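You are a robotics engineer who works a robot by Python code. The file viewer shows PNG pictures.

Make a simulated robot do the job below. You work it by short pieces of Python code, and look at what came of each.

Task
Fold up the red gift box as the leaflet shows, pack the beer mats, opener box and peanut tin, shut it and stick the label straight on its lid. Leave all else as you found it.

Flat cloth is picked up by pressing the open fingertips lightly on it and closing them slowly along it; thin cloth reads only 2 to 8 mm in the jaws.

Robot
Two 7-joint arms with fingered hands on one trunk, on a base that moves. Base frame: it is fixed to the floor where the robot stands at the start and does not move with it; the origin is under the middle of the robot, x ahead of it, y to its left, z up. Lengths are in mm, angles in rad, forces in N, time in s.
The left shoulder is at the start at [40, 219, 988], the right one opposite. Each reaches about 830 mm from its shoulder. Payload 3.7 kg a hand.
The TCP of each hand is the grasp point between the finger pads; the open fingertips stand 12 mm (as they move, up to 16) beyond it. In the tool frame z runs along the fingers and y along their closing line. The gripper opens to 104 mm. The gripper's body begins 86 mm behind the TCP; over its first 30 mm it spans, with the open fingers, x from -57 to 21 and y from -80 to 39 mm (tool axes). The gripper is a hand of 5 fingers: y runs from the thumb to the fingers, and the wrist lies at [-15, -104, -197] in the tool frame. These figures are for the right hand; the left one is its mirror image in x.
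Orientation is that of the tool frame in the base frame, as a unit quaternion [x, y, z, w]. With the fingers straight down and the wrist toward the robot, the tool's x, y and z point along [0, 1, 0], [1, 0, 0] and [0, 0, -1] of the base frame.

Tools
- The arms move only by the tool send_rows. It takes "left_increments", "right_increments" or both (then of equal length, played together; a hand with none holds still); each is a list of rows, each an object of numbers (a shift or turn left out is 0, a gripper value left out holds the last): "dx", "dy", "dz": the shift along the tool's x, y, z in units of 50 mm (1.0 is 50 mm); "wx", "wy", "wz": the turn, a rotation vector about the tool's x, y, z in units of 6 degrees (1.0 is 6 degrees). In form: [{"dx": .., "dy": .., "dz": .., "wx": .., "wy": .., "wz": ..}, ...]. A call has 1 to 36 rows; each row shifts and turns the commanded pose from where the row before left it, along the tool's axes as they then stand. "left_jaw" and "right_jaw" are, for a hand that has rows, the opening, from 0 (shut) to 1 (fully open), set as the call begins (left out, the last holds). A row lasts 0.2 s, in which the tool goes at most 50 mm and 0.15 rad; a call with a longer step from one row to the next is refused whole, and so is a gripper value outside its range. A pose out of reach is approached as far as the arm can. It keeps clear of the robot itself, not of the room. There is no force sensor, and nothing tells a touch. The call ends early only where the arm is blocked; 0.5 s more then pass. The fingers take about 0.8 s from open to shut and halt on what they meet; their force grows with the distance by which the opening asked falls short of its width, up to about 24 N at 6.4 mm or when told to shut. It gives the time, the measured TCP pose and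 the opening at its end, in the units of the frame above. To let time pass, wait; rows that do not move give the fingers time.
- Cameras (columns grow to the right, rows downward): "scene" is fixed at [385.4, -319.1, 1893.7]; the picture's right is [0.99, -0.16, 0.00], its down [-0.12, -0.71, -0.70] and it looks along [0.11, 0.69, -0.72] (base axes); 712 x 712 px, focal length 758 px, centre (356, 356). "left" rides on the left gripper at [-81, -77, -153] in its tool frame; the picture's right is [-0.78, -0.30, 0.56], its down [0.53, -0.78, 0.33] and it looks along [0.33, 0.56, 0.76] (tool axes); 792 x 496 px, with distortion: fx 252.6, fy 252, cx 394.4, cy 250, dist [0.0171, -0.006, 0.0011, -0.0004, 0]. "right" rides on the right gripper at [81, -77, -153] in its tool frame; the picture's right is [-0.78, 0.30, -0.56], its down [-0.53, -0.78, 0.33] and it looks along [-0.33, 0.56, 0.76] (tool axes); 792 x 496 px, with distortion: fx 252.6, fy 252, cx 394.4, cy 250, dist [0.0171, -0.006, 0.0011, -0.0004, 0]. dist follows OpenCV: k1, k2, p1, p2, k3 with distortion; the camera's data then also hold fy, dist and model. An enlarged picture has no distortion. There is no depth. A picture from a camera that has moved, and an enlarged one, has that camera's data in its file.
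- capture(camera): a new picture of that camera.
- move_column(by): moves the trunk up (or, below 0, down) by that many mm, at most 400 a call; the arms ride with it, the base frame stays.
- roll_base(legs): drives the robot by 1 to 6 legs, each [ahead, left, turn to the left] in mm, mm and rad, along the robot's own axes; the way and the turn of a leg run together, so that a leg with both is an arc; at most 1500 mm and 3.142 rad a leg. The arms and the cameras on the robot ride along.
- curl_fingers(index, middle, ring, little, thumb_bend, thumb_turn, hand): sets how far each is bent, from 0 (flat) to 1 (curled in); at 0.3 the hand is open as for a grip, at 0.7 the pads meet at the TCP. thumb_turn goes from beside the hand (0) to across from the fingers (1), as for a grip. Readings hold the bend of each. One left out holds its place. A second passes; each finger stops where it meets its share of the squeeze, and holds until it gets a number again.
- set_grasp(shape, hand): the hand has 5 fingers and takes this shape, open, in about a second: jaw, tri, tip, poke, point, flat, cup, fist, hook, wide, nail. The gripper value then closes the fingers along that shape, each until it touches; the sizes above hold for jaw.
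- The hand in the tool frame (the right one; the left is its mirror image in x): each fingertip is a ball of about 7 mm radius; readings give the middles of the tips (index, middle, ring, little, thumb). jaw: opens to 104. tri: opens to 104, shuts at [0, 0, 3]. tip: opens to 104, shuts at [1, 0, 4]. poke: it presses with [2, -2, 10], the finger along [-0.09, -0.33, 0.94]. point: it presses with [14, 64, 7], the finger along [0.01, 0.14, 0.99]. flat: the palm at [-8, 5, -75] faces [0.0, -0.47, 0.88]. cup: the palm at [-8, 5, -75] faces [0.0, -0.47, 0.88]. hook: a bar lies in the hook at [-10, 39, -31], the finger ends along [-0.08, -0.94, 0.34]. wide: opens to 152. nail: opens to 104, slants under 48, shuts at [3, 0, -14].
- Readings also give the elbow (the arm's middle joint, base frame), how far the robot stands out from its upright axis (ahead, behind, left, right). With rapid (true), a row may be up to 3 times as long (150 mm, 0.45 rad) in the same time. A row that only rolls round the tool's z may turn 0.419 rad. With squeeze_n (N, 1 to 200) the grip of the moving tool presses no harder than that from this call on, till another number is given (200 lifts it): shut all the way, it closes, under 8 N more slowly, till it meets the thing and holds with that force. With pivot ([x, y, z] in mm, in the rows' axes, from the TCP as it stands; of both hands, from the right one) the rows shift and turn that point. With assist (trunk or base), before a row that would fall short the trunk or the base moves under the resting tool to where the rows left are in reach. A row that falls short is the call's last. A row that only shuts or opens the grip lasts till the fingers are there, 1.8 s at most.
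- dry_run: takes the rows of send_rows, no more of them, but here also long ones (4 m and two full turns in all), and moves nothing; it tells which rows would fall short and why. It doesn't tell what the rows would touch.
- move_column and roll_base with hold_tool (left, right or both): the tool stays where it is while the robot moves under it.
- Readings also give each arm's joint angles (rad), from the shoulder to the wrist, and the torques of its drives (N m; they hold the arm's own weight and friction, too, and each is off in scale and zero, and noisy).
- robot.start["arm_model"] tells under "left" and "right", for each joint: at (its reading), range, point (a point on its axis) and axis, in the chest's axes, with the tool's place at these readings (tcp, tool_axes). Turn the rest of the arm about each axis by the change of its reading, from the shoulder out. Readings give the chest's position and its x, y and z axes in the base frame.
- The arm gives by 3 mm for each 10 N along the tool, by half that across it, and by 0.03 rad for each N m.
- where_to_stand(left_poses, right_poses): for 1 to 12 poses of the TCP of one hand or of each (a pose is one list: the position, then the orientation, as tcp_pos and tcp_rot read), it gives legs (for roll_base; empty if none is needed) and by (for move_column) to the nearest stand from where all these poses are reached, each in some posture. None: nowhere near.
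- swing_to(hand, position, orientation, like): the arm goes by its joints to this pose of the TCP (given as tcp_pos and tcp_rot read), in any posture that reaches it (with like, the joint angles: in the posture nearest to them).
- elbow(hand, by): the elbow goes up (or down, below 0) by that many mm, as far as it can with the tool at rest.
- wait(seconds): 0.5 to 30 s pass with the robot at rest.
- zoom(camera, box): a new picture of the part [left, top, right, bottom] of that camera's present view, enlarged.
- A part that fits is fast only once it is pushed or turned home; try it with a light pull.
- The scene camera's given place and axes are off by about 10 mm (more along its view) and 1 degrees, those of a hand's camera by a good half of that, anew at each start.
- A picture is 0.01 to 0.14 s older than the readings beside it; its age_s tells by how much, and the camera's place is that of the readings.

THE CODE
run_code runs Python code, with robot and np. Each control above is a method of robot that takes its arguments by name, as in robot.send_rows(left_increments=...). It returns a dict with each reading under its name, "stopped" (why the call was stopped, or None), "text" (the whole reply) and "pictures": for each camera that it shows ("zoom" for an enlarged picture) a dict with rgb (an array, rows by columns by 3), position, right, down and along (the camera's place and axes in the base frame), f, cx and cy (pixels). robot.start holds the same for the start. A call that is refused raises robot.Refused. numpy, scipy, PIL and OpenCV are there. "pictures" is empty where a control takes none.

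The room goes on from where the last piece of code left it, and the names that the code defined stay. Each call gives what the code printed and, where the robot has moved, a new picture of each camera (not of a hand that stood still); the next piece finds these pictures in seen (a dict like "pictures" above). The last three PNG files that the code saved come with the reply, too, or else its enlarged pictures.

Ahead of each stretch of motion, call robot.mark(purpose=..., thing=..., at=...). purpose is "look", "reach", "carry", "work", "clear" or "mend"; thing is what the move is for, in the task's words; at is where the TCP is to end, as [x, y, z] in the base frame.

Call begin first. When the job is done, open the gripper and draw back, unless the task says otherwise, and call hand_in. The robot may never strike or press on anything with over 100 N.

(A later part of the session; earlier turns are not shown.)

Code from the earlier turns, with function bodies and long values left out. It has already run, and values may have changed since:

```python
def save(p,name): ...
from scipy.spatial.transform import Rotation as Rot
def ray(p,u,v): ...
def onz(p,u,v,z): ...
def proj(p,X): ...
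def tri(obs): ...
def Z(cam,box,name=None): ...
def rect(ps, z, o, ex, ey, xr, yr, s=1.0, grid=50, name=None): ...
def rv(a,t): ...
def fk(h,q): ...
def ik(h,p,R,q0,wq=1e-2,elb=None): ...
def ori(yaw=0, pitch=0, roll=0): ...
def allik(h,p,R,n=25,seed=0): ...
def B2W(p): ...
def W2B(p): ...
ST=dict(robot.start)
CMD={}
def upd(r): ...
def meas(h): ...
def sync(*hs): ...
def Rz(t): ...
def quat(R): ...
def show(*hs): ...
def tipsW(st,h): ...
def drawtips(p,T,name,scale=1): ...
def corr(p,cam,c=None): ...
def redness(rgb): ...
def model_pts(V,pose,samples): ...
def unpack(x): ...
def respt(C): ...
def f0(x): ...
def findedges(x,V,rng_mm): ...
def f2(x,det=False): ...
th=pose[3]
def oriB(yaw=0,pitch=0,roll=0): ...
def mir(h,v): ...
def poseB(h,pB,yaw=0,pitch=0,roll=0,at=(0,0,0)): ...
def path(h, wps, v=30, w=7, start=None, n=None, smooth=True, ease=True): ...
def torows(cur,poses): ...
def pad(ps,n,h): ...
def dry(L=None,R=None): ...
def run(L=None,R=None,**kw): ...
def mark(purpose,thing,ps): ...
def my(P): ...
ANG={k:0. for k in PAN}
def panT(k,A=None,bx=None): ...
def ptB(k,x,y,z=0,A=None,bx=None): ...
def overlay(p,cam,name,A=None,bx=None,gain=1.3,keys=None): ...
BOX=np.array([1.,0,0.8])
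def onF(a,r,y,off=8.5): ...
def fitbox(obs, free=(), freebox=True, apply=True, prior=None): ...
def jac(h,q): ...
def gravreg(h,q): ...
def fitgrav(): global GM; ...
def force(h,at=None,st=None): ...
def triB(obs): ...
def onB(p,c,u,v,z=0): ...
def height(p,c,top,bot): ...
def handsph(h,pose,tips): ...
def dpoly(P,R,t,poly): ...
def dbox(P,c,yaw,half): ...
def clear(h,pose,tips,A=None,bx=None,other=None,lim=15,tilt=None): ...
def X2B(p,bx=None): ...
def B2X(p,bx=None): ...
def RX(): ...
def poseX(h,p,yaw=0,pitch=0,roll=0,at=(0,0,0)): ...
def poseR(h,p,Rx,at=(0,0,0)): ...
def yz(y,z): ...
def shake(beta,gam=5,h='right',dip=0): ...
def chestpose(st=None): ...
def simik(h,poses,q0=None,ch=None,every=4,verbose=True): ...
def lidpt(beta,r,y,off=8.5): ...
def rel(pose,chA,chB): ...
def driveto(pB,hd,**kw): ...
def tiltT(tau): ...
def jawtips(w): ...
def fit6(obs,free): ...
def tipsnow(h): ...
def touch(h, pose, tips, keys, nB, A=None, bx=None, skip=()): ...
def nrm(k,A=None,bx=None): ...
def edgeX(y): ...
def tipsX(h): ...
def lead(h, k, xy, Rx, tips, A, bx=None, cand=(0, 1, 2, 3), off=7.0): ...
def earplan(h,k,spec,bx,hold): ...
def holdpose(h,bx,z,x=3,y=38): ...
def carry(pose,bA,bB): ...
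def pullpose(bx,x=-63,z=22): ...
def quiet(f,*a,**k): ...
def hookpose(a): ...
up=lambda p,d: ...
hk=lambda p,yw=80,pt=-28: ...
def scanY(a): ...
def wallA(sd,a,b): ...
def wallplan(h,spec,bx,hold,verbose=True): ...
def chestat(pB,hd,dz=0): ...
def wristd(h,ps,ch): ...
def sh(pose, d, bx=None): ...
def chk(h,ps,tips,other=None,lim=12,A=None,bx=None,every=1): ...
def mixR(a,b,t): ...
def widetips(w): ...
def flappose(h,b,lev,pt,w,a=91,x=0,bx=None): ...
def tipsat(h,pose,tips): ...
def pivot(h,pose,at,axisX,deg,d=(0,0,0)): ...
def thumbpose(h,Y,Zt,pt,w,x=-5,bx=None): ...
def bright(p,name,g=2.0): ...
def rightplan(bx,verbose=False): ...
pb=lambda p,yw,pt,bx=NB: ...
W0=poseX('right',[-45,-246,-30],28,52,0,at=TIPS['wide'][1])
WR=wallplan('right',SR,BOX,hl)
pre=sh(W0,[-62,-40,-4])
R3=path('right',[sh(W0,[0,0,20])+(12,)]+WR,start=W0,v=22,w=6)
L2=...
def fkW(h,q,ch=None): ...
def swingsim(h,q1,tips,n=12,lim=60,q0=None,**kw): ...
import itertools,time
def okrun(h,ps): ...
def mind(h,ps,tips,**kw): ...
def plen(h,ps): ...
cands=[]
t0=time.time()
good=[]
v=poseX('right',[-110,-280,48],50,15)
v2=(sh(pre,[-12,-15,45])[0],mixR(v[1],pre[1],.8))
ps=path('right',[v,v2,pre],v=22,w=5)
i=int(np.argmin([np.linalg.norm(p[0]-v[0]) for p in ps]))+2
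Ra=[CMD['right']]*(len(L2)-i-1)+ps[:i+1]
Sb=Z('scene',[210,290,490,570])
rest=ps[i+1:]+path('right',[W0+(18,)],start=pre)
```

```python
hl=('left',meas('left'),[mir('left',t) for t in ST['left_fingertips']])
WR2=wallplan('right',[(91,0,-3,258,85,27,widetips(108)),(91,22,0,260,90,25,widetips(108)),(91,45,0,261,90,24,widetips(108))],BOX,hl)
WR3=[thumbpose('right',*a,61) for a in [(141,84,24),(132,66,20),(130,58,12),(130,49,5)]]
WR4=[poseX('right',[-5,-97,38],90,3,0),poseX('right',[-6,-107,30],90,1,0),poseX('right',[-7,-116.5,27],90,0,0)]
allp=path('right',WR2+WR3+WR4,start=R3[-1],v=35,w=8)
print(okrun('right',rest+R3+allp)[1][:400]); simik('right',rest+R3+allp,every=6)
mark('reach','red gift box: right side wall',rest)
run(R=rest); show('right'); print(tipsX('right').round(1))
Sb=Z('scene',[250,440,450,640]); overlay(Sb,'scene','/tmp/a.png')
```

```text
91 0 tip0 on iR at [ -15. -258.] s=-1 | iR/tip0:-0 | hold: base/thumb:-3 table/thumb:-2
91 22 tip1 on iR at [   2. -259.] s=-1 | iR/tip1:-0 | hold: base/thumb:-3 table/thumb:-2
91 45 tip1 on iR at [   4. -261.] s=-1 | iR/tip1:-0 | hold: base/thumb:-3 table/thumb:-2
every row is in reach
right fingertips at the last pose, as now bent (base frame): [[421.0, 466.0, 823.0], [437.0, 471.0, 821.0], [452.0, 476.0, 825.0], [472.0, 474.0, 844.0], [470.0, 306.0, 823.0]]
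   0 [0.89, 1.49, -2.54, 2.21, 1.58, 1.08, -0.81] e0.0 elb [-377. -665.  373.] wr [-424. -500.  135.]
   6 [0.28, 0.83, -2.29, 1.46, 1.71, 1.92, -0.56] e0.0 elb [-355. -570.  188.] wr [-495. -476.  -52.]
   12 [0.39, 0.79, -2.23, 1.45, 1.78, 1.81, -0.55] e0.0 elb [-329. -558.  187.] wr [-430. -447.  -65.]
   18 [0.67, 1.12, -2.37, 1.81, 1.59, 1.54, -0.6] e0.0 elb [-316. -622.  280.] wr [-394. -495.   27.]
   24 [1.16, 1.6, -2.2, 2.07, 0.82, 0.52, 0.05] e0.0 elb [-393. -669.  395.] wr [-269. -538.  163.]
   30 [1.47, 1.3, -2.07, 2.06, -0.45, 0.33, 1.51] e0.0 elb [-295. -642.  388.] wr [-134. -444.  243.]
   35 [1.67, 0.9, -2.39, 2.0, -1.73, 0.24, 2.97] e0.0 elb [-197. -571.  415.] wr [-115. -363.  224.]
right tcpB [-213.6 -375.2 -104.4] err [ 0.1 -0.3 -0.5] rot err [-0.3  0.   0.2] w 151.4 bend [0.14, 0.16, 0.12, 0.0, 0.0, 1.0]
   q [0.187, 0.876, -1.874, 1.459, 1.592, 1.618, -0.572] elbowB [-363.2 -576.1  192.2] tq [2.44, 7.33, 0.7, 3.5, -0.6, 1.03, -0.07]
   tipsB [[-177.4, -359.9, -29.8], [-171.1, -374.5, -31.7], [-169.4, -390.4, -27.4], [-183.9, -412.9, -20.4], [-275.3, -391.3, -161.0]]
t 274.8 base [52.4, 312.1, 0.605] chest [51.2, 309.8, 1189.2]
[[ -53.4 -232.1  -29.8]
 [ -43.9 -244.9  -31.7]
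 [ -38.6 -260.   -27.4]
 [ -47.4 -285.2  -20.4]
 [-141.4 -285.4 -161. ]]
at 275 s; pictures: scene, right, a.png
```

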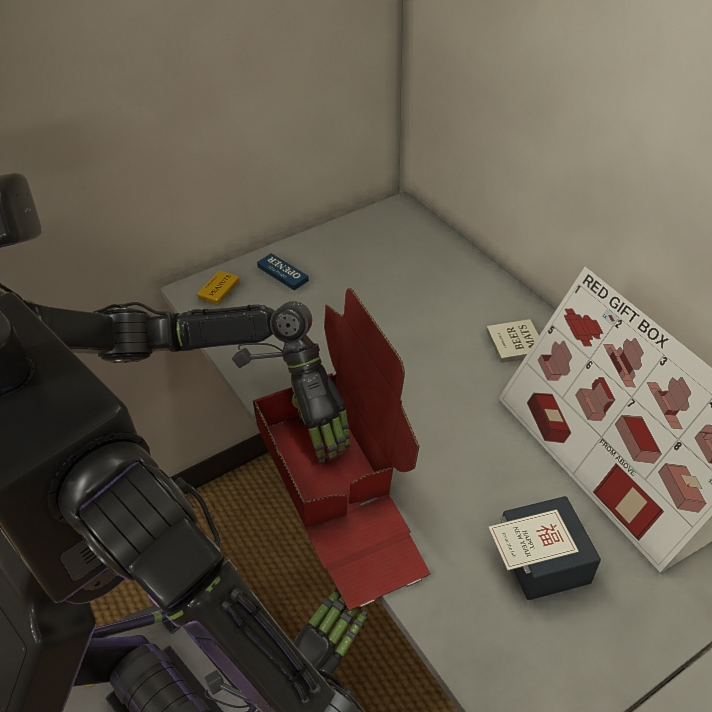

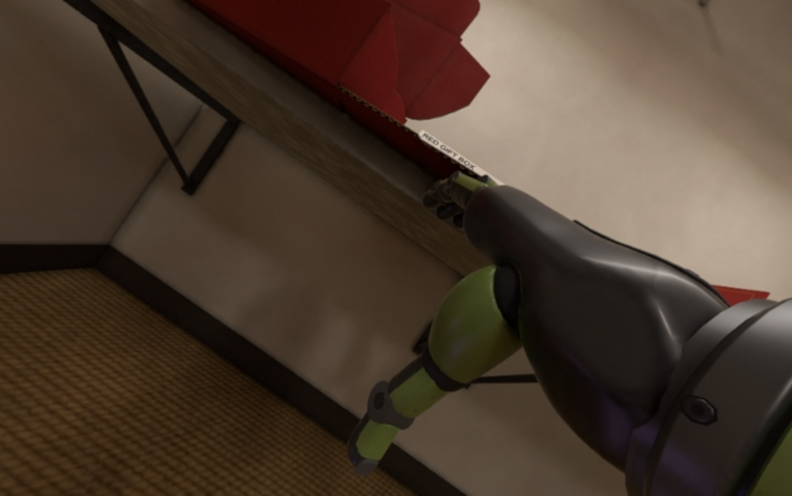

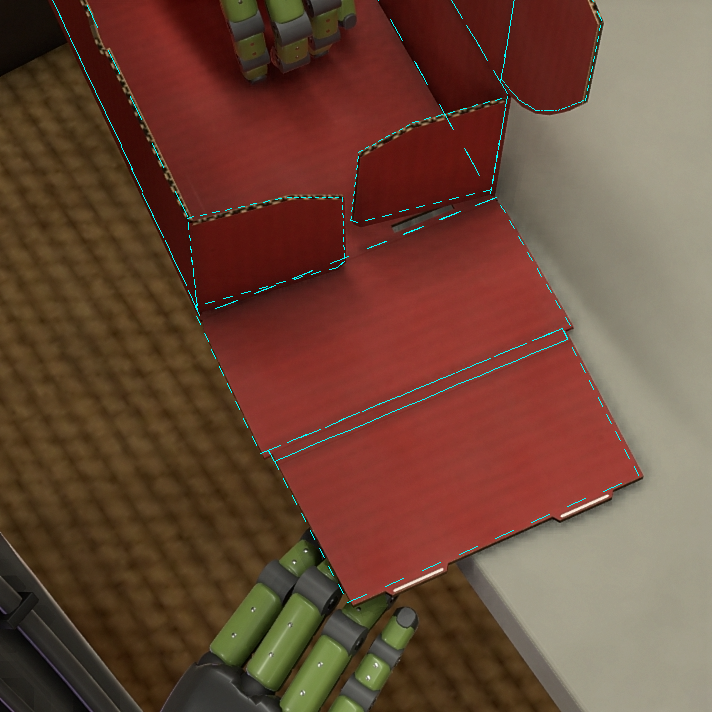

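```python
R3=path('right',[sh(W0,[2,0,20])+(12,)]+WR,v=20,w=5)
print(okrun('right',R3+allp)[1][:60])
mark('work','red gift box: right side wall',R3)
run(R=R3); show(); force('left',at=(0,0,0)); print(tipsX('right').round(1))
Sb=Z('scene',[240,390,440,590]); overlay(Sb,'scene','/tmp/b.png',A=wallA('R',75,0))
```

```text
every row is in reach
right fingertips at the last pose, as 
left tcpB [ -56.9 -108.5   11.3] err [-3.3 -4.1 15.3] rot err [-0.8 -0.7 -0.2] w 74.3 bend [0.41, 0.42, 0.41, 0.41, 0.41, 0.98]
   q [0.763, 0.225, -0.92, 1.323, 1.304, -1.391, -1.168] elbowB [-256.1  164.5  191.8] tq [3.99, 2.66, -0.75, -1.83, -2.11, 0.12, -0.27]
   tipsB [[-73.1, -149.4, 7.6], [-56.0, -152.2, 8.6], [-41.5, -159.4, 13.0], [-26.1, -165.1, 26.2], [-47.1, -61.9, 6.9]]
right tcpB [-150.6 -357.6   69.6] err [-0.   0.5 -0.1] rot err [-0.2  0.1 -0.1] w 152.2 bend [0.14, 0.16, 0.12, 0.0, 0.0, 1.0]
   q [0.754, 1.588, -1.637, 2.066, 0.375, 0.417, 0.524] elbowB [-380.9 -664.9  397.6] tq [5.47, 8.29, 4.38, 2.62, 0.39, 1.1, -0.23]
   tipsB [[-124.7, -298.7, 124.0], [-110.0, -305.3, 123.7], [-96.6, -313.1, 126.2], [-88.3, -335.8, 139.9], [-189.3, -428.1, 41.2]]
t 278.1 base [52.4, 312.1, 0.605] chest [51.9, 308.9, 1190.5]
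left pushes with (B) [  3.1  -0.6 -27.7] resid [-0.6 -0.2  0.5  0.2 -0.1 -0.   0. ]
[[ -16.3 -160.4  124. ]
 [  -0.4 -163.4  123.7]
 [  14.4 -167.9  126.2]
 [  27.7 -188.1  139.9]
 [ -49.2 -301.3   41.2]]
at 278 s; pictures: scene, right, b.png
```

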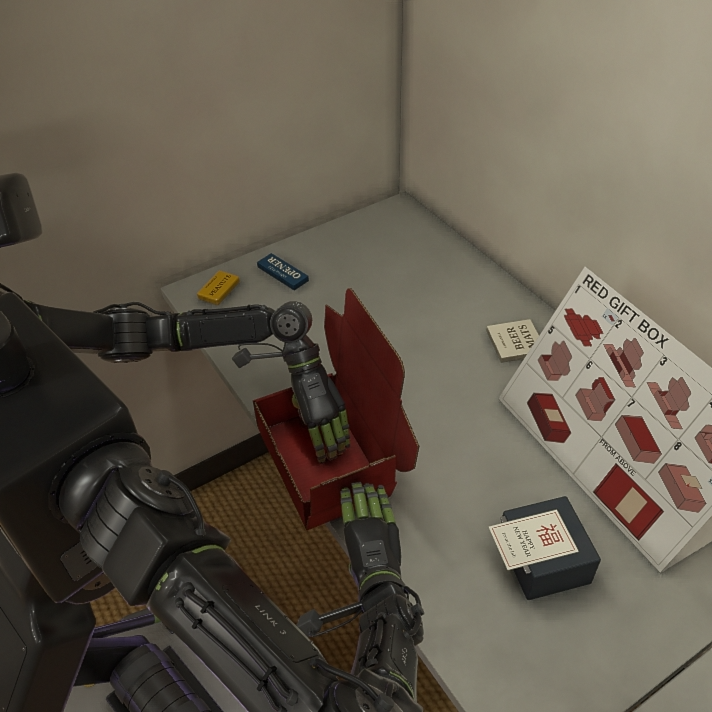

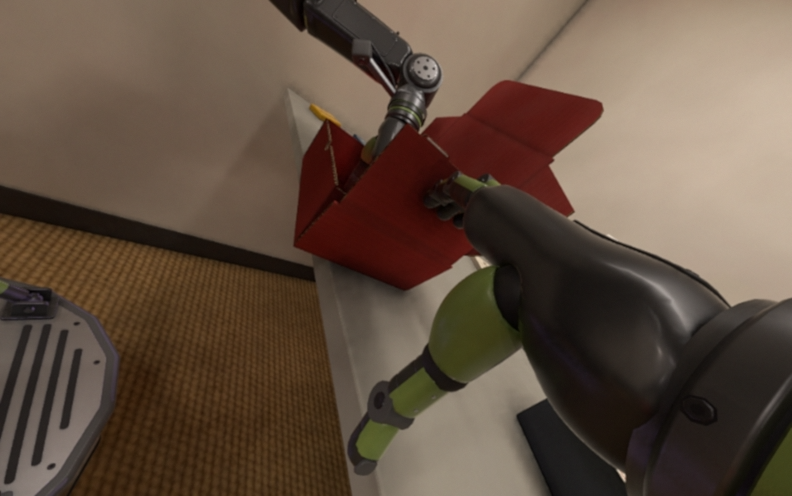

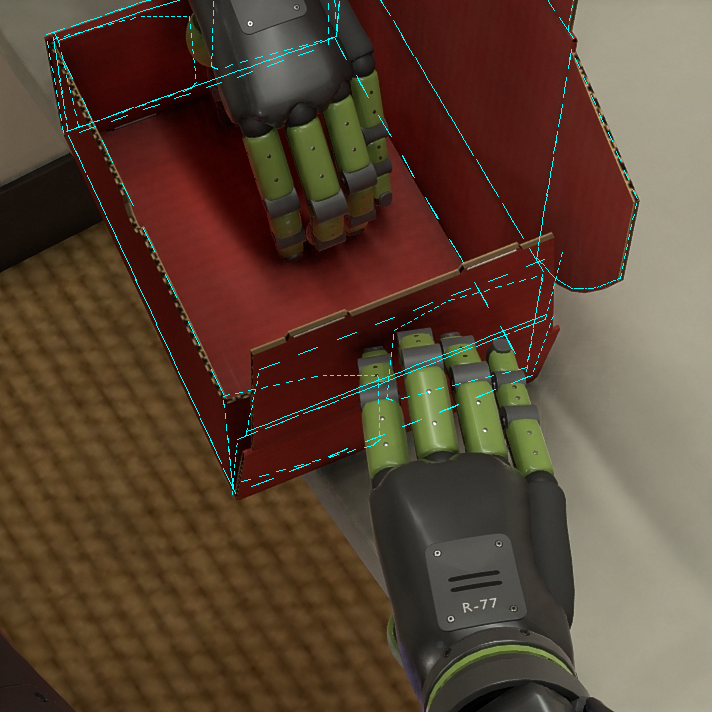

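```python
R7=path('right',WR2,v=16,w=5); rem=path('right',WR3+WR4,start=R7[-1],v=15,w=5)
ok,t=okrun('right',R7+rem); print(t[:200])
if ok:
    mark('work','red gift box: right inner flap',R7)
    run(R=R7,right_jaw=0.71); show(); force('left',at=(0,0,0)); print(tipsX('right').round(1))
    Sb=Z('scene',[250,380,430,560]); overlay(Sb,'scene','/tmp/b.png',A=wallA('R',91,45))
```

```text
every row is in reach
right fingertips at the last pose, as now bent (base frame): [[421.0, 466.0, 823.0], [437.0, 471.0, 822.0], [452.0, 476.0, 825.0], [472.0, 474.0, 845.0], [470.0, 306.0, 823.0]]
left tcpB [ -56.6 -108.5   11.3] err [-3.  -4.1 15.3] rot err [-0.8 -0.8 -0.4] w 74.3 bend [0.41, 0.42, 0.41, 0.41, 0.41, 0.98]
   q [0.763, 0.225, -0.92, 1.323, 1.304, -1.393, -1.168] elbowB [-256.1  164.5  191.8] tq [3.9, 2.57, -0.68, -1.82, -2.21, 0.18, -0.26]
   tipsB [[-72.9, -149.4, 7.6], [-55.9, -152.2, 8.6], [-41.4, -159.4, 13.0], [-26.0, -165.2, 26.3], [-46.7, -61.9, 6.9]]
right tcpB [-109.6 -277.1  105.5] err [ 0.8 -0.2 -1. ] rot err [-0.2 -0.1 -0.1] w 106.5 bend [0.29, 0.29, 0.28, 0.27, 0.34, 0.97]
   q [0.977, 1.353, -1.501, 2.059, -0.761, 0.426, 1.761] elbowB [-320.8 -648.2  358.9] tq [8.81, 5.49, 5.48, 3.65, 0.37, -0.12, -0.06]
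   tipsB [[-103.3, -221.7, 128.2], [-85.5, -223.1, 127.8], [-69.2, -229.1, 132.3], [-56.6, -242.2, 148.6], [-123.2, -331.7, 79.7]]
t 280.3 base [52.4, 312.1, 0.605] chest [52.1, 309.1, 1190.5]
left pushes with (B) [  3.4  -0.8 -27.9] resid [-0.7 -0.3  0.6  0.2 -0.2 -0.   0.1]
[[ -13.3  -80.6  128.2]
 [   4.4  -77.8  127.8]
 [  21.6  -79.9  132.3]
 [  37.   -89.7  148.6]
 [  -7.2 -192.2   79.7]]
at 280 s; pictures: scene, right, b.png
```

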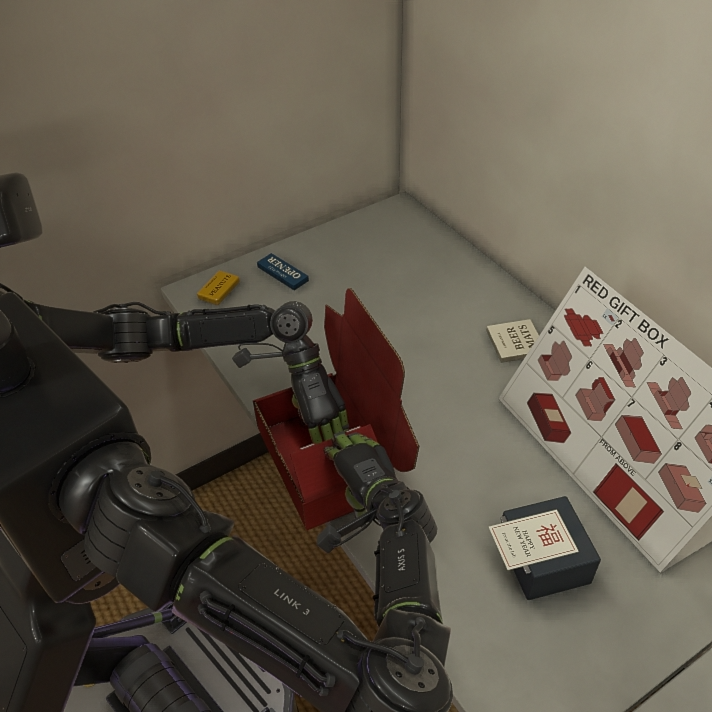

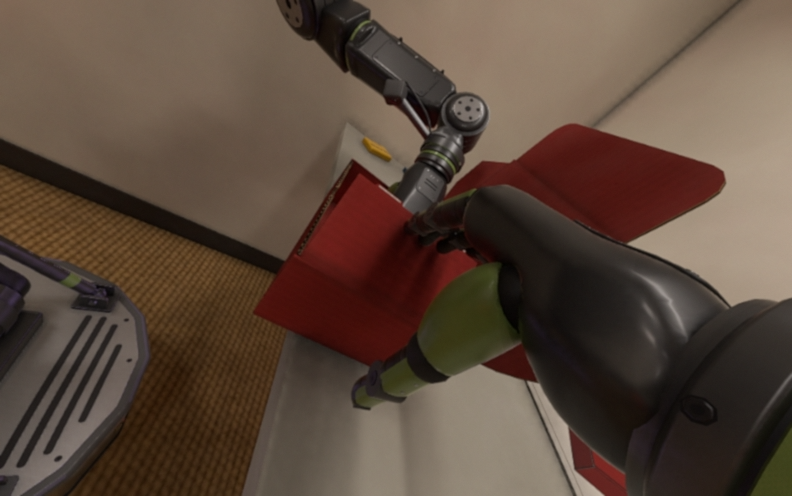

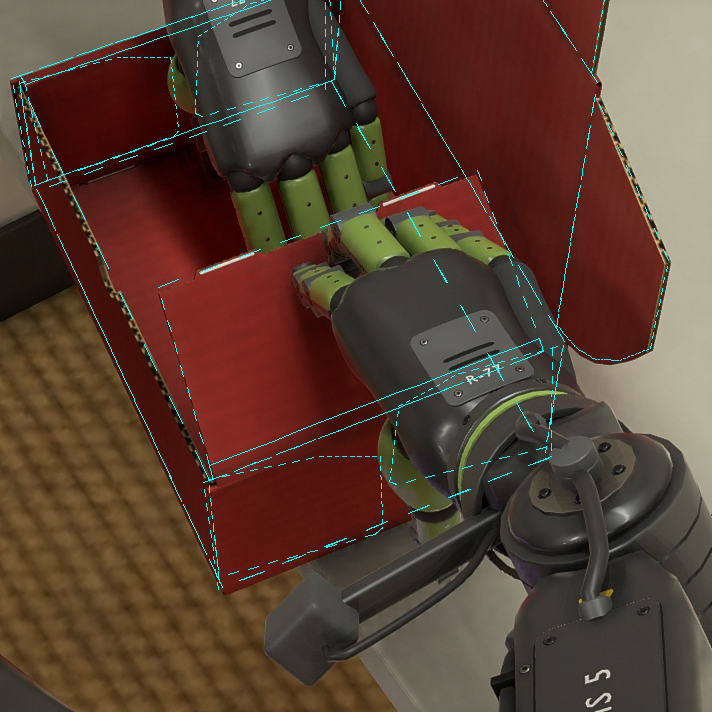

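```python
WR3=[thumbpose('right',*a,61,x=-6) for a in [(146,85,28),(135,69,26),(131,62,19),(130,56,12),(130,49,5)]]
for p,b in zip(WR3,(53,72,90,105,120)): print(tipsat('right',p,widetips(61))[[1,4]].tolist(),clear('right',p,widetips(61),wallA('R',90,b),other=hl,lim=12))
R8=path('right',[WR3[0]+(14,)]+WR3[1:],v=10,w=4); print(len(R8))
ok,t=okrun('right',R8+path('right',WR4,start=R8[-1],v=10)); print(t[:200])
if ok:
    mark('work','red gift box: right inner flap',R8)
    run(R=R8,right_jaw=0.40); show(); force('left',at=(0,0,0)); force('right',at=(0,0,0)); print(tipsX('right').round(1))
    Sb=Z('scene',[250,380,430,560]); overlay(Sb,'scene','/tmp/b.png',A=wallA('R',90,120))
```

```text
[[5.0, -77.5, 119.1], [-6.0, -146.0, 85.0]] iR/tip1:-2
[[5.0, -65.4, 100.7], [-6.0, -135.0, 69.0]] eFR/thumb:4 sR/thumb:6 pR/thumb:9 iR/tip1:-6
[[5.0, -58.0, 85.0], [-6.0, -131.0, 62.0]] eFR/thumb:-3 sR/thumb:2 pR/thumb:5 iR/tip1:-5
[[5.0, -54.8, 69.9], [-6.0, -130.0, 56.0]] eFR/thumb:-4 sR/thumb:1 pR/thumb:3 iR/tip1:-4
[[5.0, -53.6, 53.7], [-6.0, -130.0, 49.0]] eFR/thumb:-5 sR/thumb:0 pR/thumb:1 iR/tip1:-1
10
every row is in reach
right fingertips at the last pose, as now bent (base frame): [[427.0, 444.0, 806.0], [443.0, 450.0, 805.0], [459.0, 455.0, 809.0], [475.0, 456.0, 829.0], [465.0, 328.0, 807.0]]
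left tcpB [ -56.2 -108.4   11.2] err [-2.6 -4.  15.2] rot err [-0.8 -0.7 -0.4] w 74.2 bend [0.41, 0.42, 0.41, 0.41, 0.41, 0.98]
   q [0.761, 0.223, -0.925, 1.312, 1.304, -1.384, -1.176] elbowB [-255.5  164.4  194.5] tq [3.77, 3.19, -0.82, -1.73, -2.18, 0.15, -0.21]
   tipsB [[-72.5, -149.3, 7.5], [-56.6, -152.3, 8.2], [-41.0, -159.3, 12.9], [-25.6, -165.1, 26.1], [-45.5, -60.2, 8.7]]
right tcpB [ -97.2 -234.7   54.3] err [ 1.6 -0.3 -0.3] rot err [0.  0.1 0.1] w 60.9 bend [0.46, 0.46, 0.47, 0.47, 0.47, 1.0]
   q [1.567, 0.972, -2.192, 2.016, -1.634, 0.295, 2.838] elbowB [-208.8 -581.9  403. ] tq [11.51, 0.09, 4.82, 1.89, 0.14, -0.47, -0.17]
   tipsB [[-94.4, -196.4, 53.4], [-77.5, -199.6, 54.1], [-61.3, -204.6, 57.2], [-46.6, -207.4, 69.2], [-106.5, -271.9, 47.7]]
t 282.8 base [52.4, 312.1, 0.605] chest [53.0, 311.1, 1194.7]
left pushes with (B) [  3.   -0.4 -27.8] resid [-0.7  0.1  0.5  0.4 -0.1  0.1  0.1]
right pushes with (B) [-1.  -2.6 -1. ] resid [ 0.6 -0.6 -0.1  0.5  0.   0.1 -0.2]
[[ -10.4  -53.9   53.4]
 [   6.8  -53.1   54.1]
 [  23.7  -54.2   57.2]
 [  38.6  -53.5   69.2]
 [  -4.8 -130.1   47.7]]
at 283 s; pictures: scene, right, b.png
```

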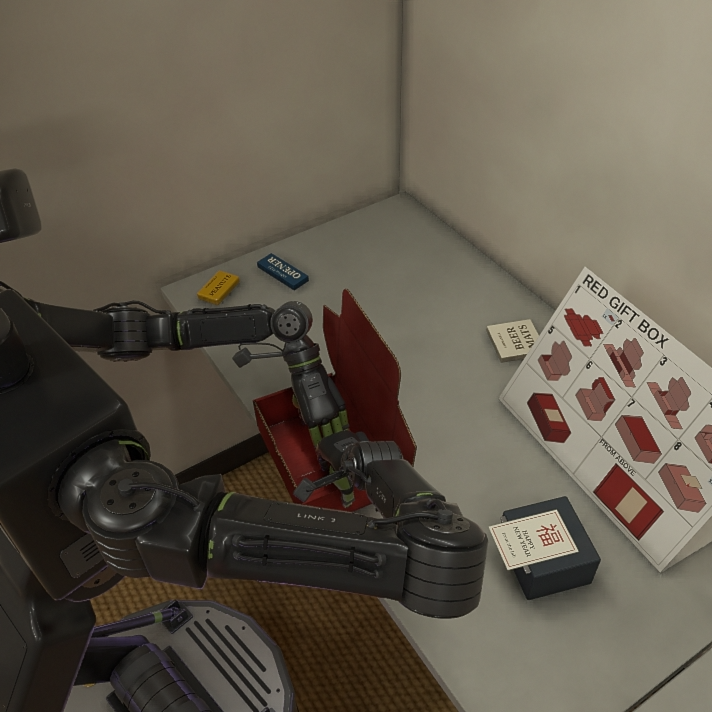

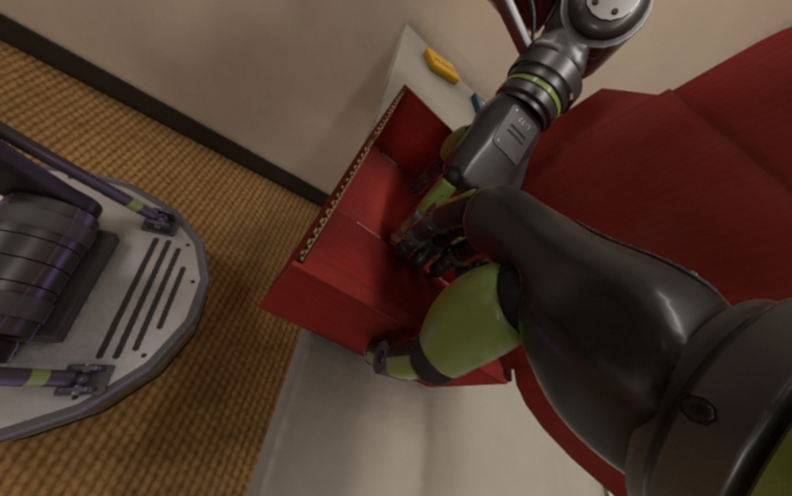

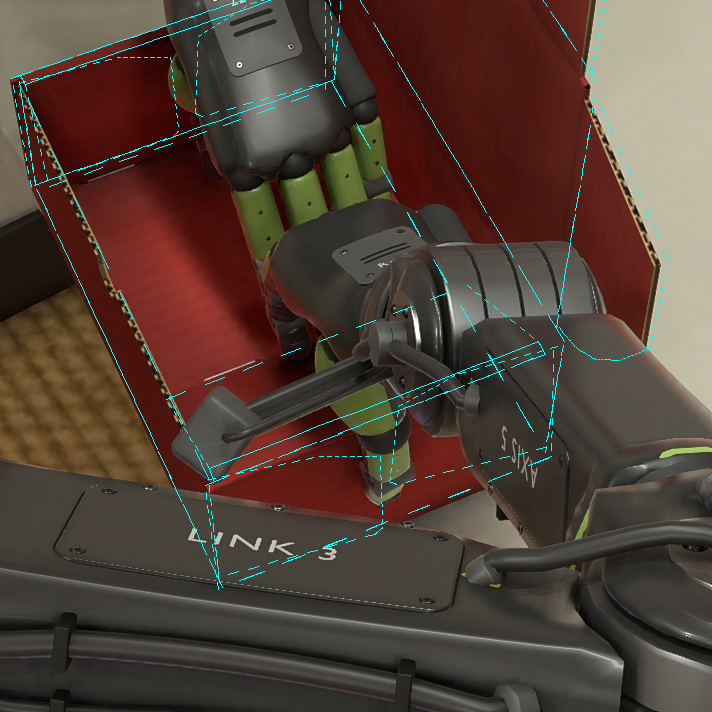

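```python
R9=path('right',WR4,v=5,w=4)
ok,t=okrun('right',R9); print(t[:100])
if ok:
    mark('work','red gift box: right inner flap tabs into slots',R9)
    run(R=R9,right_jaw=0.0,squeeze_n=7); print(tipsX('right').round(1),ST['right_width'])
    if ST['right_width']<45 and not ST.get('stopped'):
        run(R=[CMD['right']]*3,right_jaw=0.0,squeeze_n=200)
    show(); force('left',at=(0,0,0)); force('right',at=(0,0,0)); print(tipsX('right').round(1))
    Zl=Z('left',[290,70,450,230]); bright(Zl,'/tmp/a.png',2.0); bright(Z('scene',[270,420,400,550]),'/tmp/b.png',1.8)
```

```text
every row is in reach
right fingertips at the last pose, as now bent (base frame): [[433.0, 423.0, 8
[[ -10.4  -89.6   21.7]
 [   5.7  -88.6   21.6]
 [  22.7  -88.9   25.6]
 [  38.2  -92.1   38. ]
 [  -6.6 -129.9   23.9]] 29.5
left tcpB [ -56.2 -108.4   11.2] err [-2.6 -4.  15.2] rot err [-0.8 -0.8 -0.4] w 74.3 bend [0.41, 0.42, 0.41, 0.41, 0.41, 0.98]
   q [0.763, 0.223, -0.923, 1.314, 1.306, -1.386, -1.175] elbowB [-253.6  166.4  197.6] tq [3.27, 2.68, -0.52, -1.91, -1.96, 0.27, -0.3]
   tipsB [[-72.2, -149.7, 7.4], [-56.6, -152.3, 8.2], [-41.0, -159.3, 12.9], [-25.6, -165.1, 26.2], [-44.8, -61.2, 8.5]]
right tcpB [-105.9 -258.5   25.1] err [-0.4 -0.4 -1.9] rot err [-0.2 -0.2  0.2] w 22.1 bend [0.62, 0.62, 0.62, 0.64, 0.63, 1.0]
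   q [1.435, 1.011, -2.082, 1.995, -1.738, 0.412, 2.857] elbowB [-221.3 -593.   376.2] tq [11.82, 1.37, 4.85, 3.02, 0.31, -0.63, -0.14]
   tipsB [[-106.3, -240.2, 21.7], [-91.1, -244.0, 22.7], [-74.5, -246.4, 26.1], [-60.1, -252.2, 36.5], [-108.9, -268.4, 24.1]]
t 286.4 base [52.4, 312.1, 0.605] chest [53.0, 311.1, 1193.8]
left pushes with (B) [  3.3  -1.5 -28.3] resid [-1.1  0.1  0.9  0.1  0.   0.   0. ]
right pushes with (B) [-2.  -2.8  1.9] resid [ 0.8 -0.3 -0.6  0.6  0.  -0.  -0.2]
[[ -11.9  -99.2   21.7]
 [   3.8  -99.5   22.7]
 [  20.5  -97.9   26.1]
 [  35.8 -100.2   36.5]
 [  -7.9 -127.3   24.1]]
at 287 s; pictures: scene, right, a.png, b.png
```

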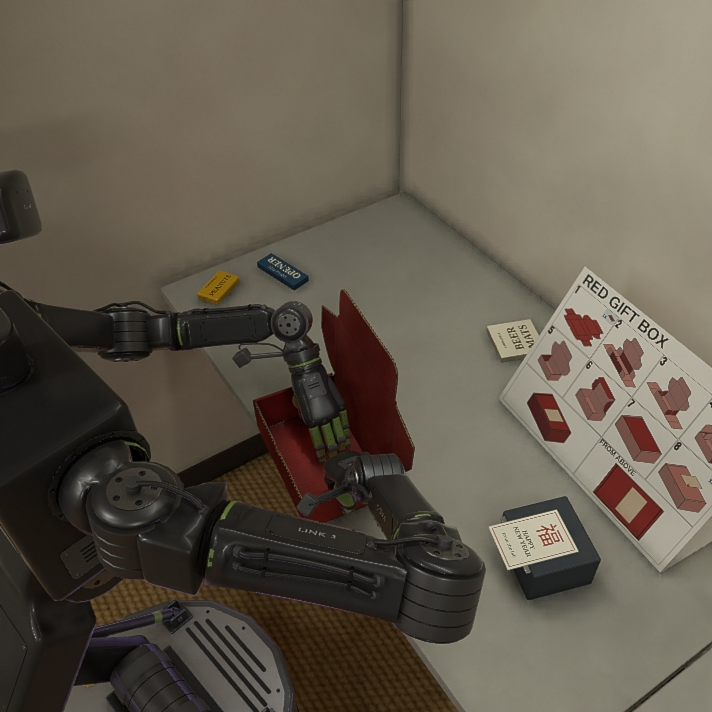

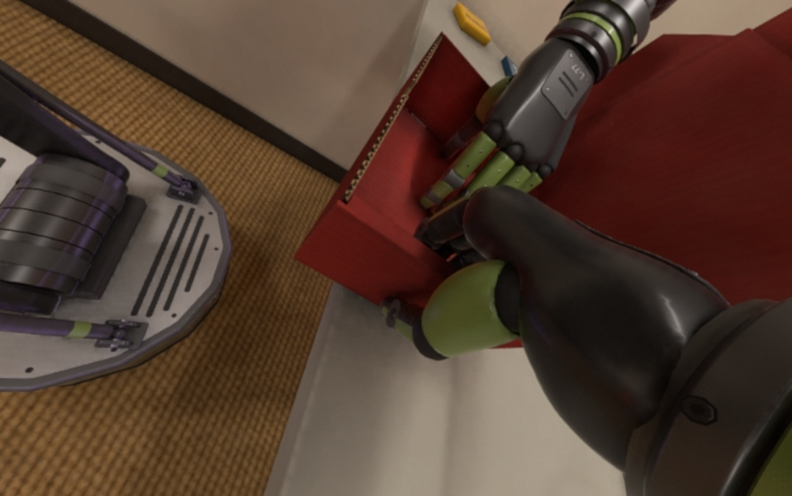

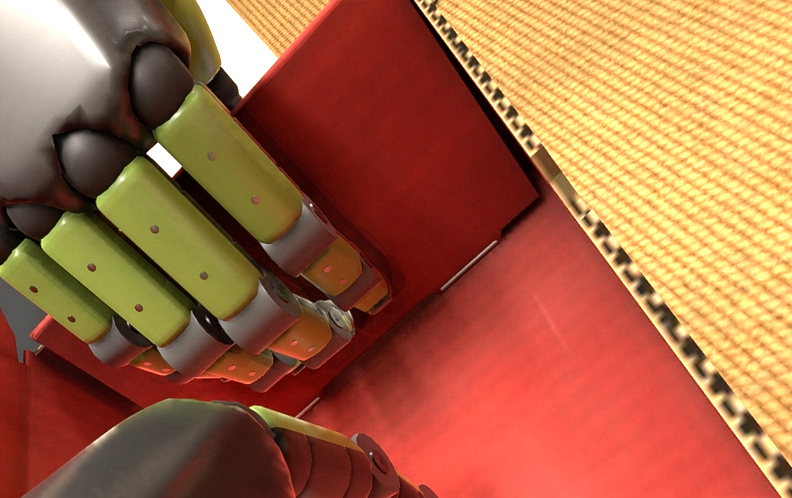

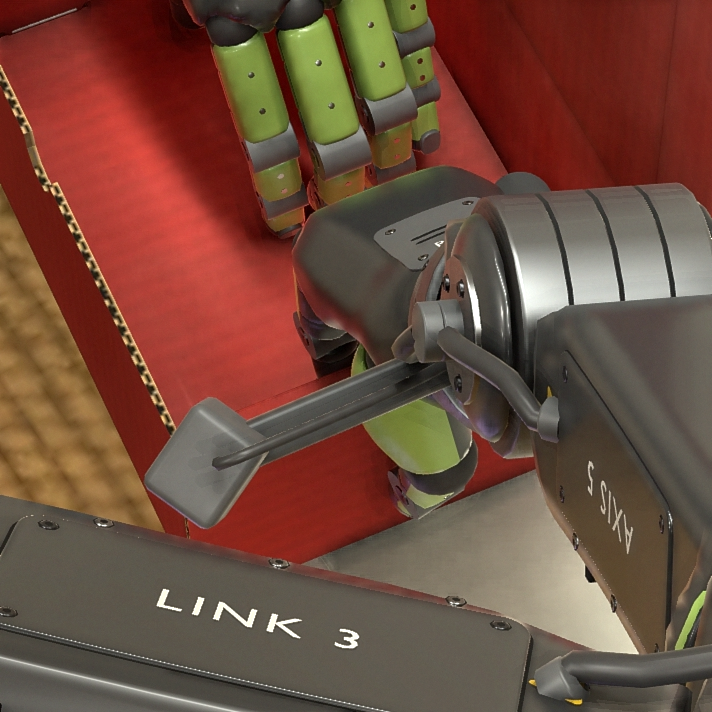

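```python
r=upd(robot.wait(seconds=0.8)); print(ST['right_width'],ST['right_bend']); print(tipsX('right').round(1))
Zl=Z('left',[340,110,420,190]); bright(Zl,'/tmp/a.png',2.2)
```

```text
14.5 [0.68, 0.67, 0.67, 0.67, 0.66, 1.0]
[[ -12.7 -109.1   22. ]
 [   4.3 -107.7   23.1]
 [  20.2 -106.5   25.8]
 [  36.3 -107.2   37.1]
 [  -7.6 -126.3   25.1]]
at 288 s; pictures: scene, a.png
```

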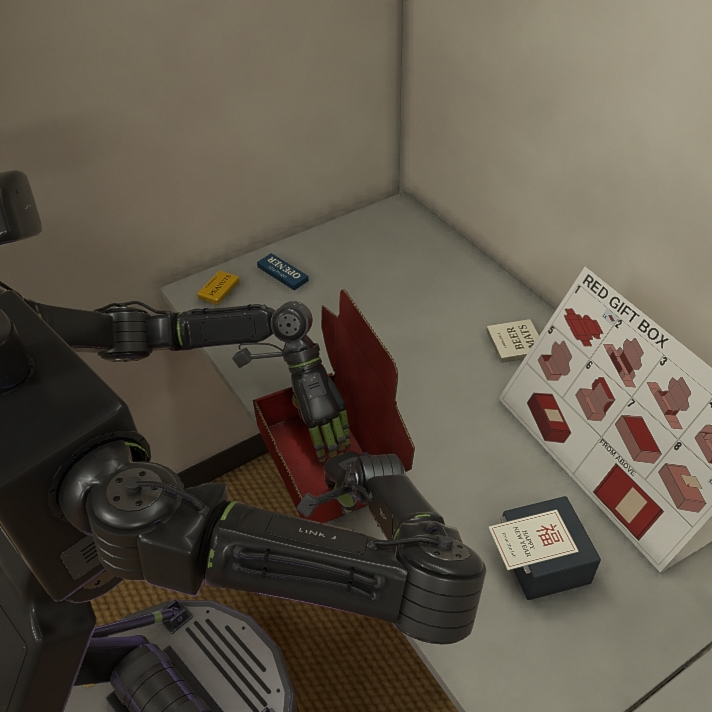

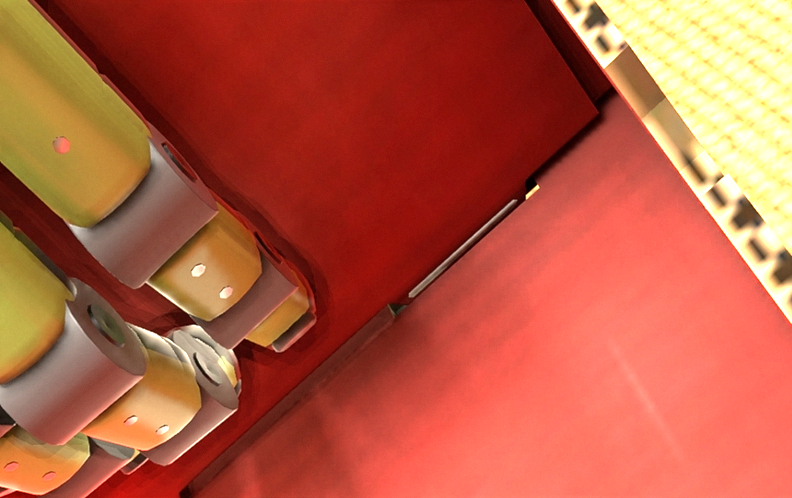

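```python
ANG.update({'sR':90,'pR':90,'iR':90,'eFR':90,'eBR':90,'B':87,'F':90})
def P7(p): return [float(a) for a in (*p[0],*Rot.from_matrix(p[1]).as_quat())]
def wts(L=None,R=None):
    kw={}
    if L: kw['left_poses']=[P7(p) for p in L]
    if R: kw['right_poses']=[P7(p) for p in R]
    r=robot.where_to_stand(**kw); print(r['text'][:400])
    if r.get('legs'):
        x,y,h=ST['robot x, y, heading']
        for a,l,t in r['legs']:
            V=np.array([[np.sin(t),-(1-np.cos(t))],[1-np.cos(t),np.sin(t)]])/t if abs(t)>1e-4 else np.eye(2)
            d=Rz(h)[:2,:2]@V@np.array([a,l]); x+=d[0];y+=d[1];h+=t
        print('  -> B',W2B([x,y,0])[:2].round(),np.degrees(h-th).round(1))
wts(R=[poseB('right',[412,-156,10],-26,0,0)]); wts(R=[poseB('right',[412,-156,10],64,0,0)]); wts(L=[poseB('left',[412,-156,10],-26,0,0)]); wts(R=[poseB('right',[520,-156,10],-26,0,0)])
print(ST['stands out'],ST['trunk travel left (down, up)'])
S0=robot.capture(camera='scene')['pictures']['scene']; bright(Z('scene',[0,300,400,712]),'/tmp/a.png',2.2)
bright(robot.capture(camera='left')['pictures']['left'],'/tmp/b.png',1.5)
```

```text
legs: [[300.0, 150.0, 0.0]]
by: -100.0
  -> B [-208.   45.] 6.1
legs: [[450.0, 225.0, 0.0]]
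by: 0.0
  -> B [-67. 136.] 6.1
legs: [[300.0, -150.0, 0.0], [0.0, 0.0, -0.262]]
by: 0.0
  -> B [-176. -253.] -8.9
legs: [[450.0, 225.0, 0.0]]
by: 0.0
  -> B [-67. 136.] 6.1
[539.0, 324.0, 351.0, 556.0] [-427.0, 44.0]
at 288 s; pictures: scene, a.png, b.png
```

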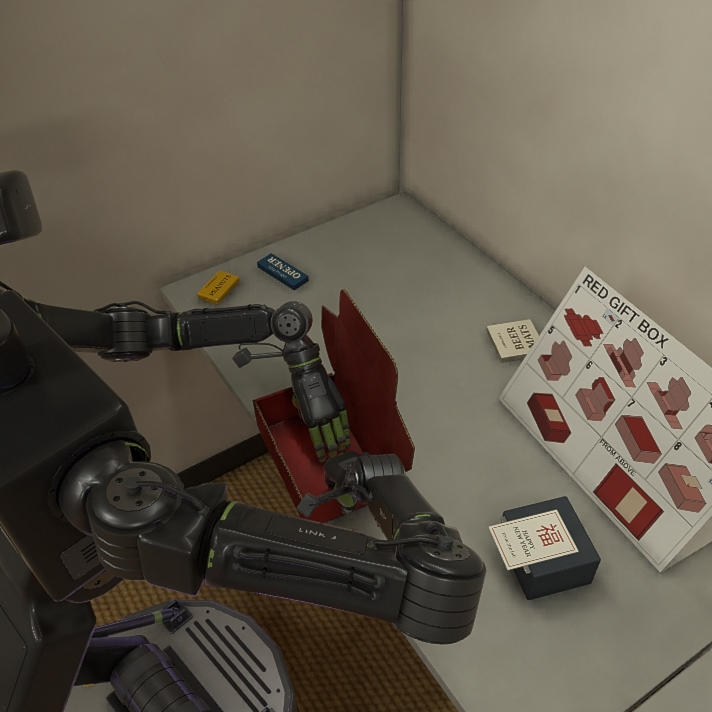

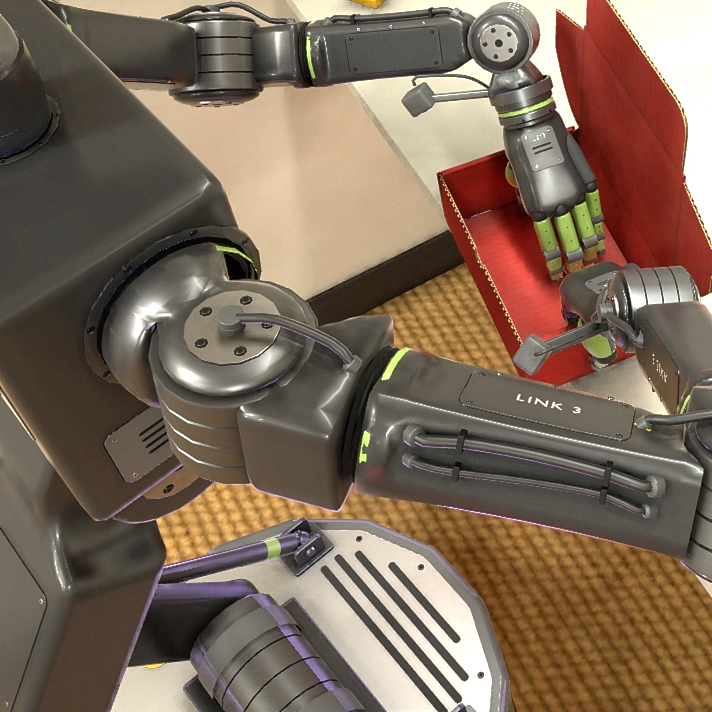

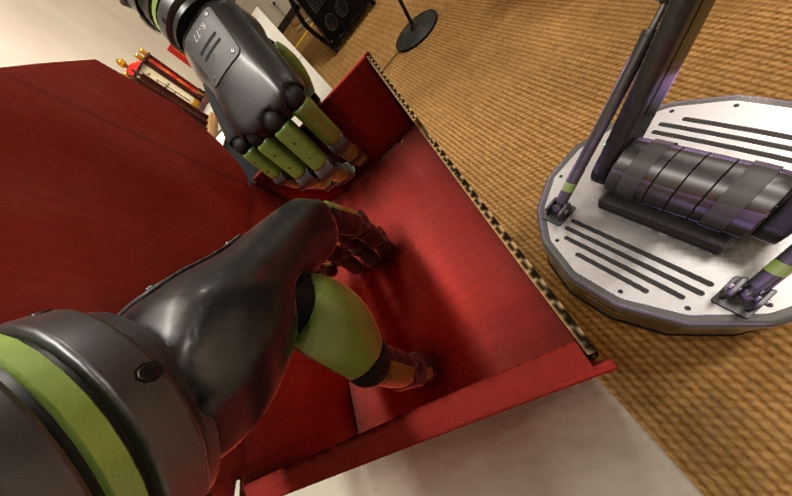

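```python
mL=meas('left'); L=[sh(CMD['left'],[0,0,9]),sh(CMD['left'],[0,0,17]),sh(CMD['left'],[0,0,23])]
NB=[0,5,-5.4]; x,y,h=ST['robot x, y, heading']; bB=W2B([x,y,0]); nb_=X2B(B2X(bB),NB); hd=h+np.radians(NB[2]-BOX[2]); print(nb_,np.degrees(hd-th))
robot.mark(purpose='carry',thing='red gift box: slide it fully onto the table',at=[round(float(a),1) for a in carry(CMD['right'],BOX,NB)[0]])
run(L); B0=list(BOX); p0=meas('right')
driveto(nb_[:2],hd); show()
p1=meas('right'); dyaw=np.degrees(ST['robot x, y, heading'][2]-h); c=W2B(p1[0])+Rz(np.radians(dyaw))@(np.r_[B0[:2],0]-W2B(p0[0])); BOX[:]=[c[0],c[1],B0[2]+dyaw]; print(BOX)
Sb=Z('scene',[210,220,490,500]); overlay(Sb,'scene','/tmp/a.png',keys=['base','F','B','lid','tuck','dL','dR','sL','sR'])
```

```text
[-415.8  -42.6 -782.1] 14.090468981708666
base at B [-418.2  -42. ] 14.14476931835927
left tcpB [10.2 47.2 21.6] err [ 0.5 -2.7  2.6] rot err [-0.6 -0.3 -0.4] w 75.9 bend [0.41, 0.41, 0.41, 0.41, 0.41, 0.99]
   q [0.768, 0.237, -0.916, 1.349, 1.311, -1.408, -1.145] elbowB [-224.8  289.6  198.8] tq [13.09, -1.0, 5.27, 4.7, 0.73, 0.41, 0.13]
   tipsB [[-0.6, 3.4, 18.1], [16.7, 1.3, 17.8], [32.4, -1.1, 23.0], [48.5, -4.7, 36.1], [14.2, 92.7, 18.7]]
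right tcpB [ -15.9 -110.2   25.6] err [ 4.4 -0.7 -1.4] rot err [-0.   0.  -0.1] w 9.4 bend [0.66, 0.67, 0.68, 0.69, 0.68, 1.0]
   q [1.436, 1.014, -2.08, 2.0, -1.744, 0.414, 2.862] elbowB [ -88.3 -455.5  376.1] tq [10.82, 2.54, 4.94, 2.72, 0.01, -0.38, -0.1]
   tipsB [[-21.4, -97.2, 22.3], [-4.2, -99.5, 22.8], [12.0, -101.9, 26.5], [27.4, -103.1, 38.0], [-18.5, -115.3, 23.9]]
t 290.9 base [70.8, 429.0, 0.745] chest [76.2, 430.3, 1192.3]
[ 0.2  4.4 -5.3]
at 291 s; pictures: scene, right, left, a.png
```

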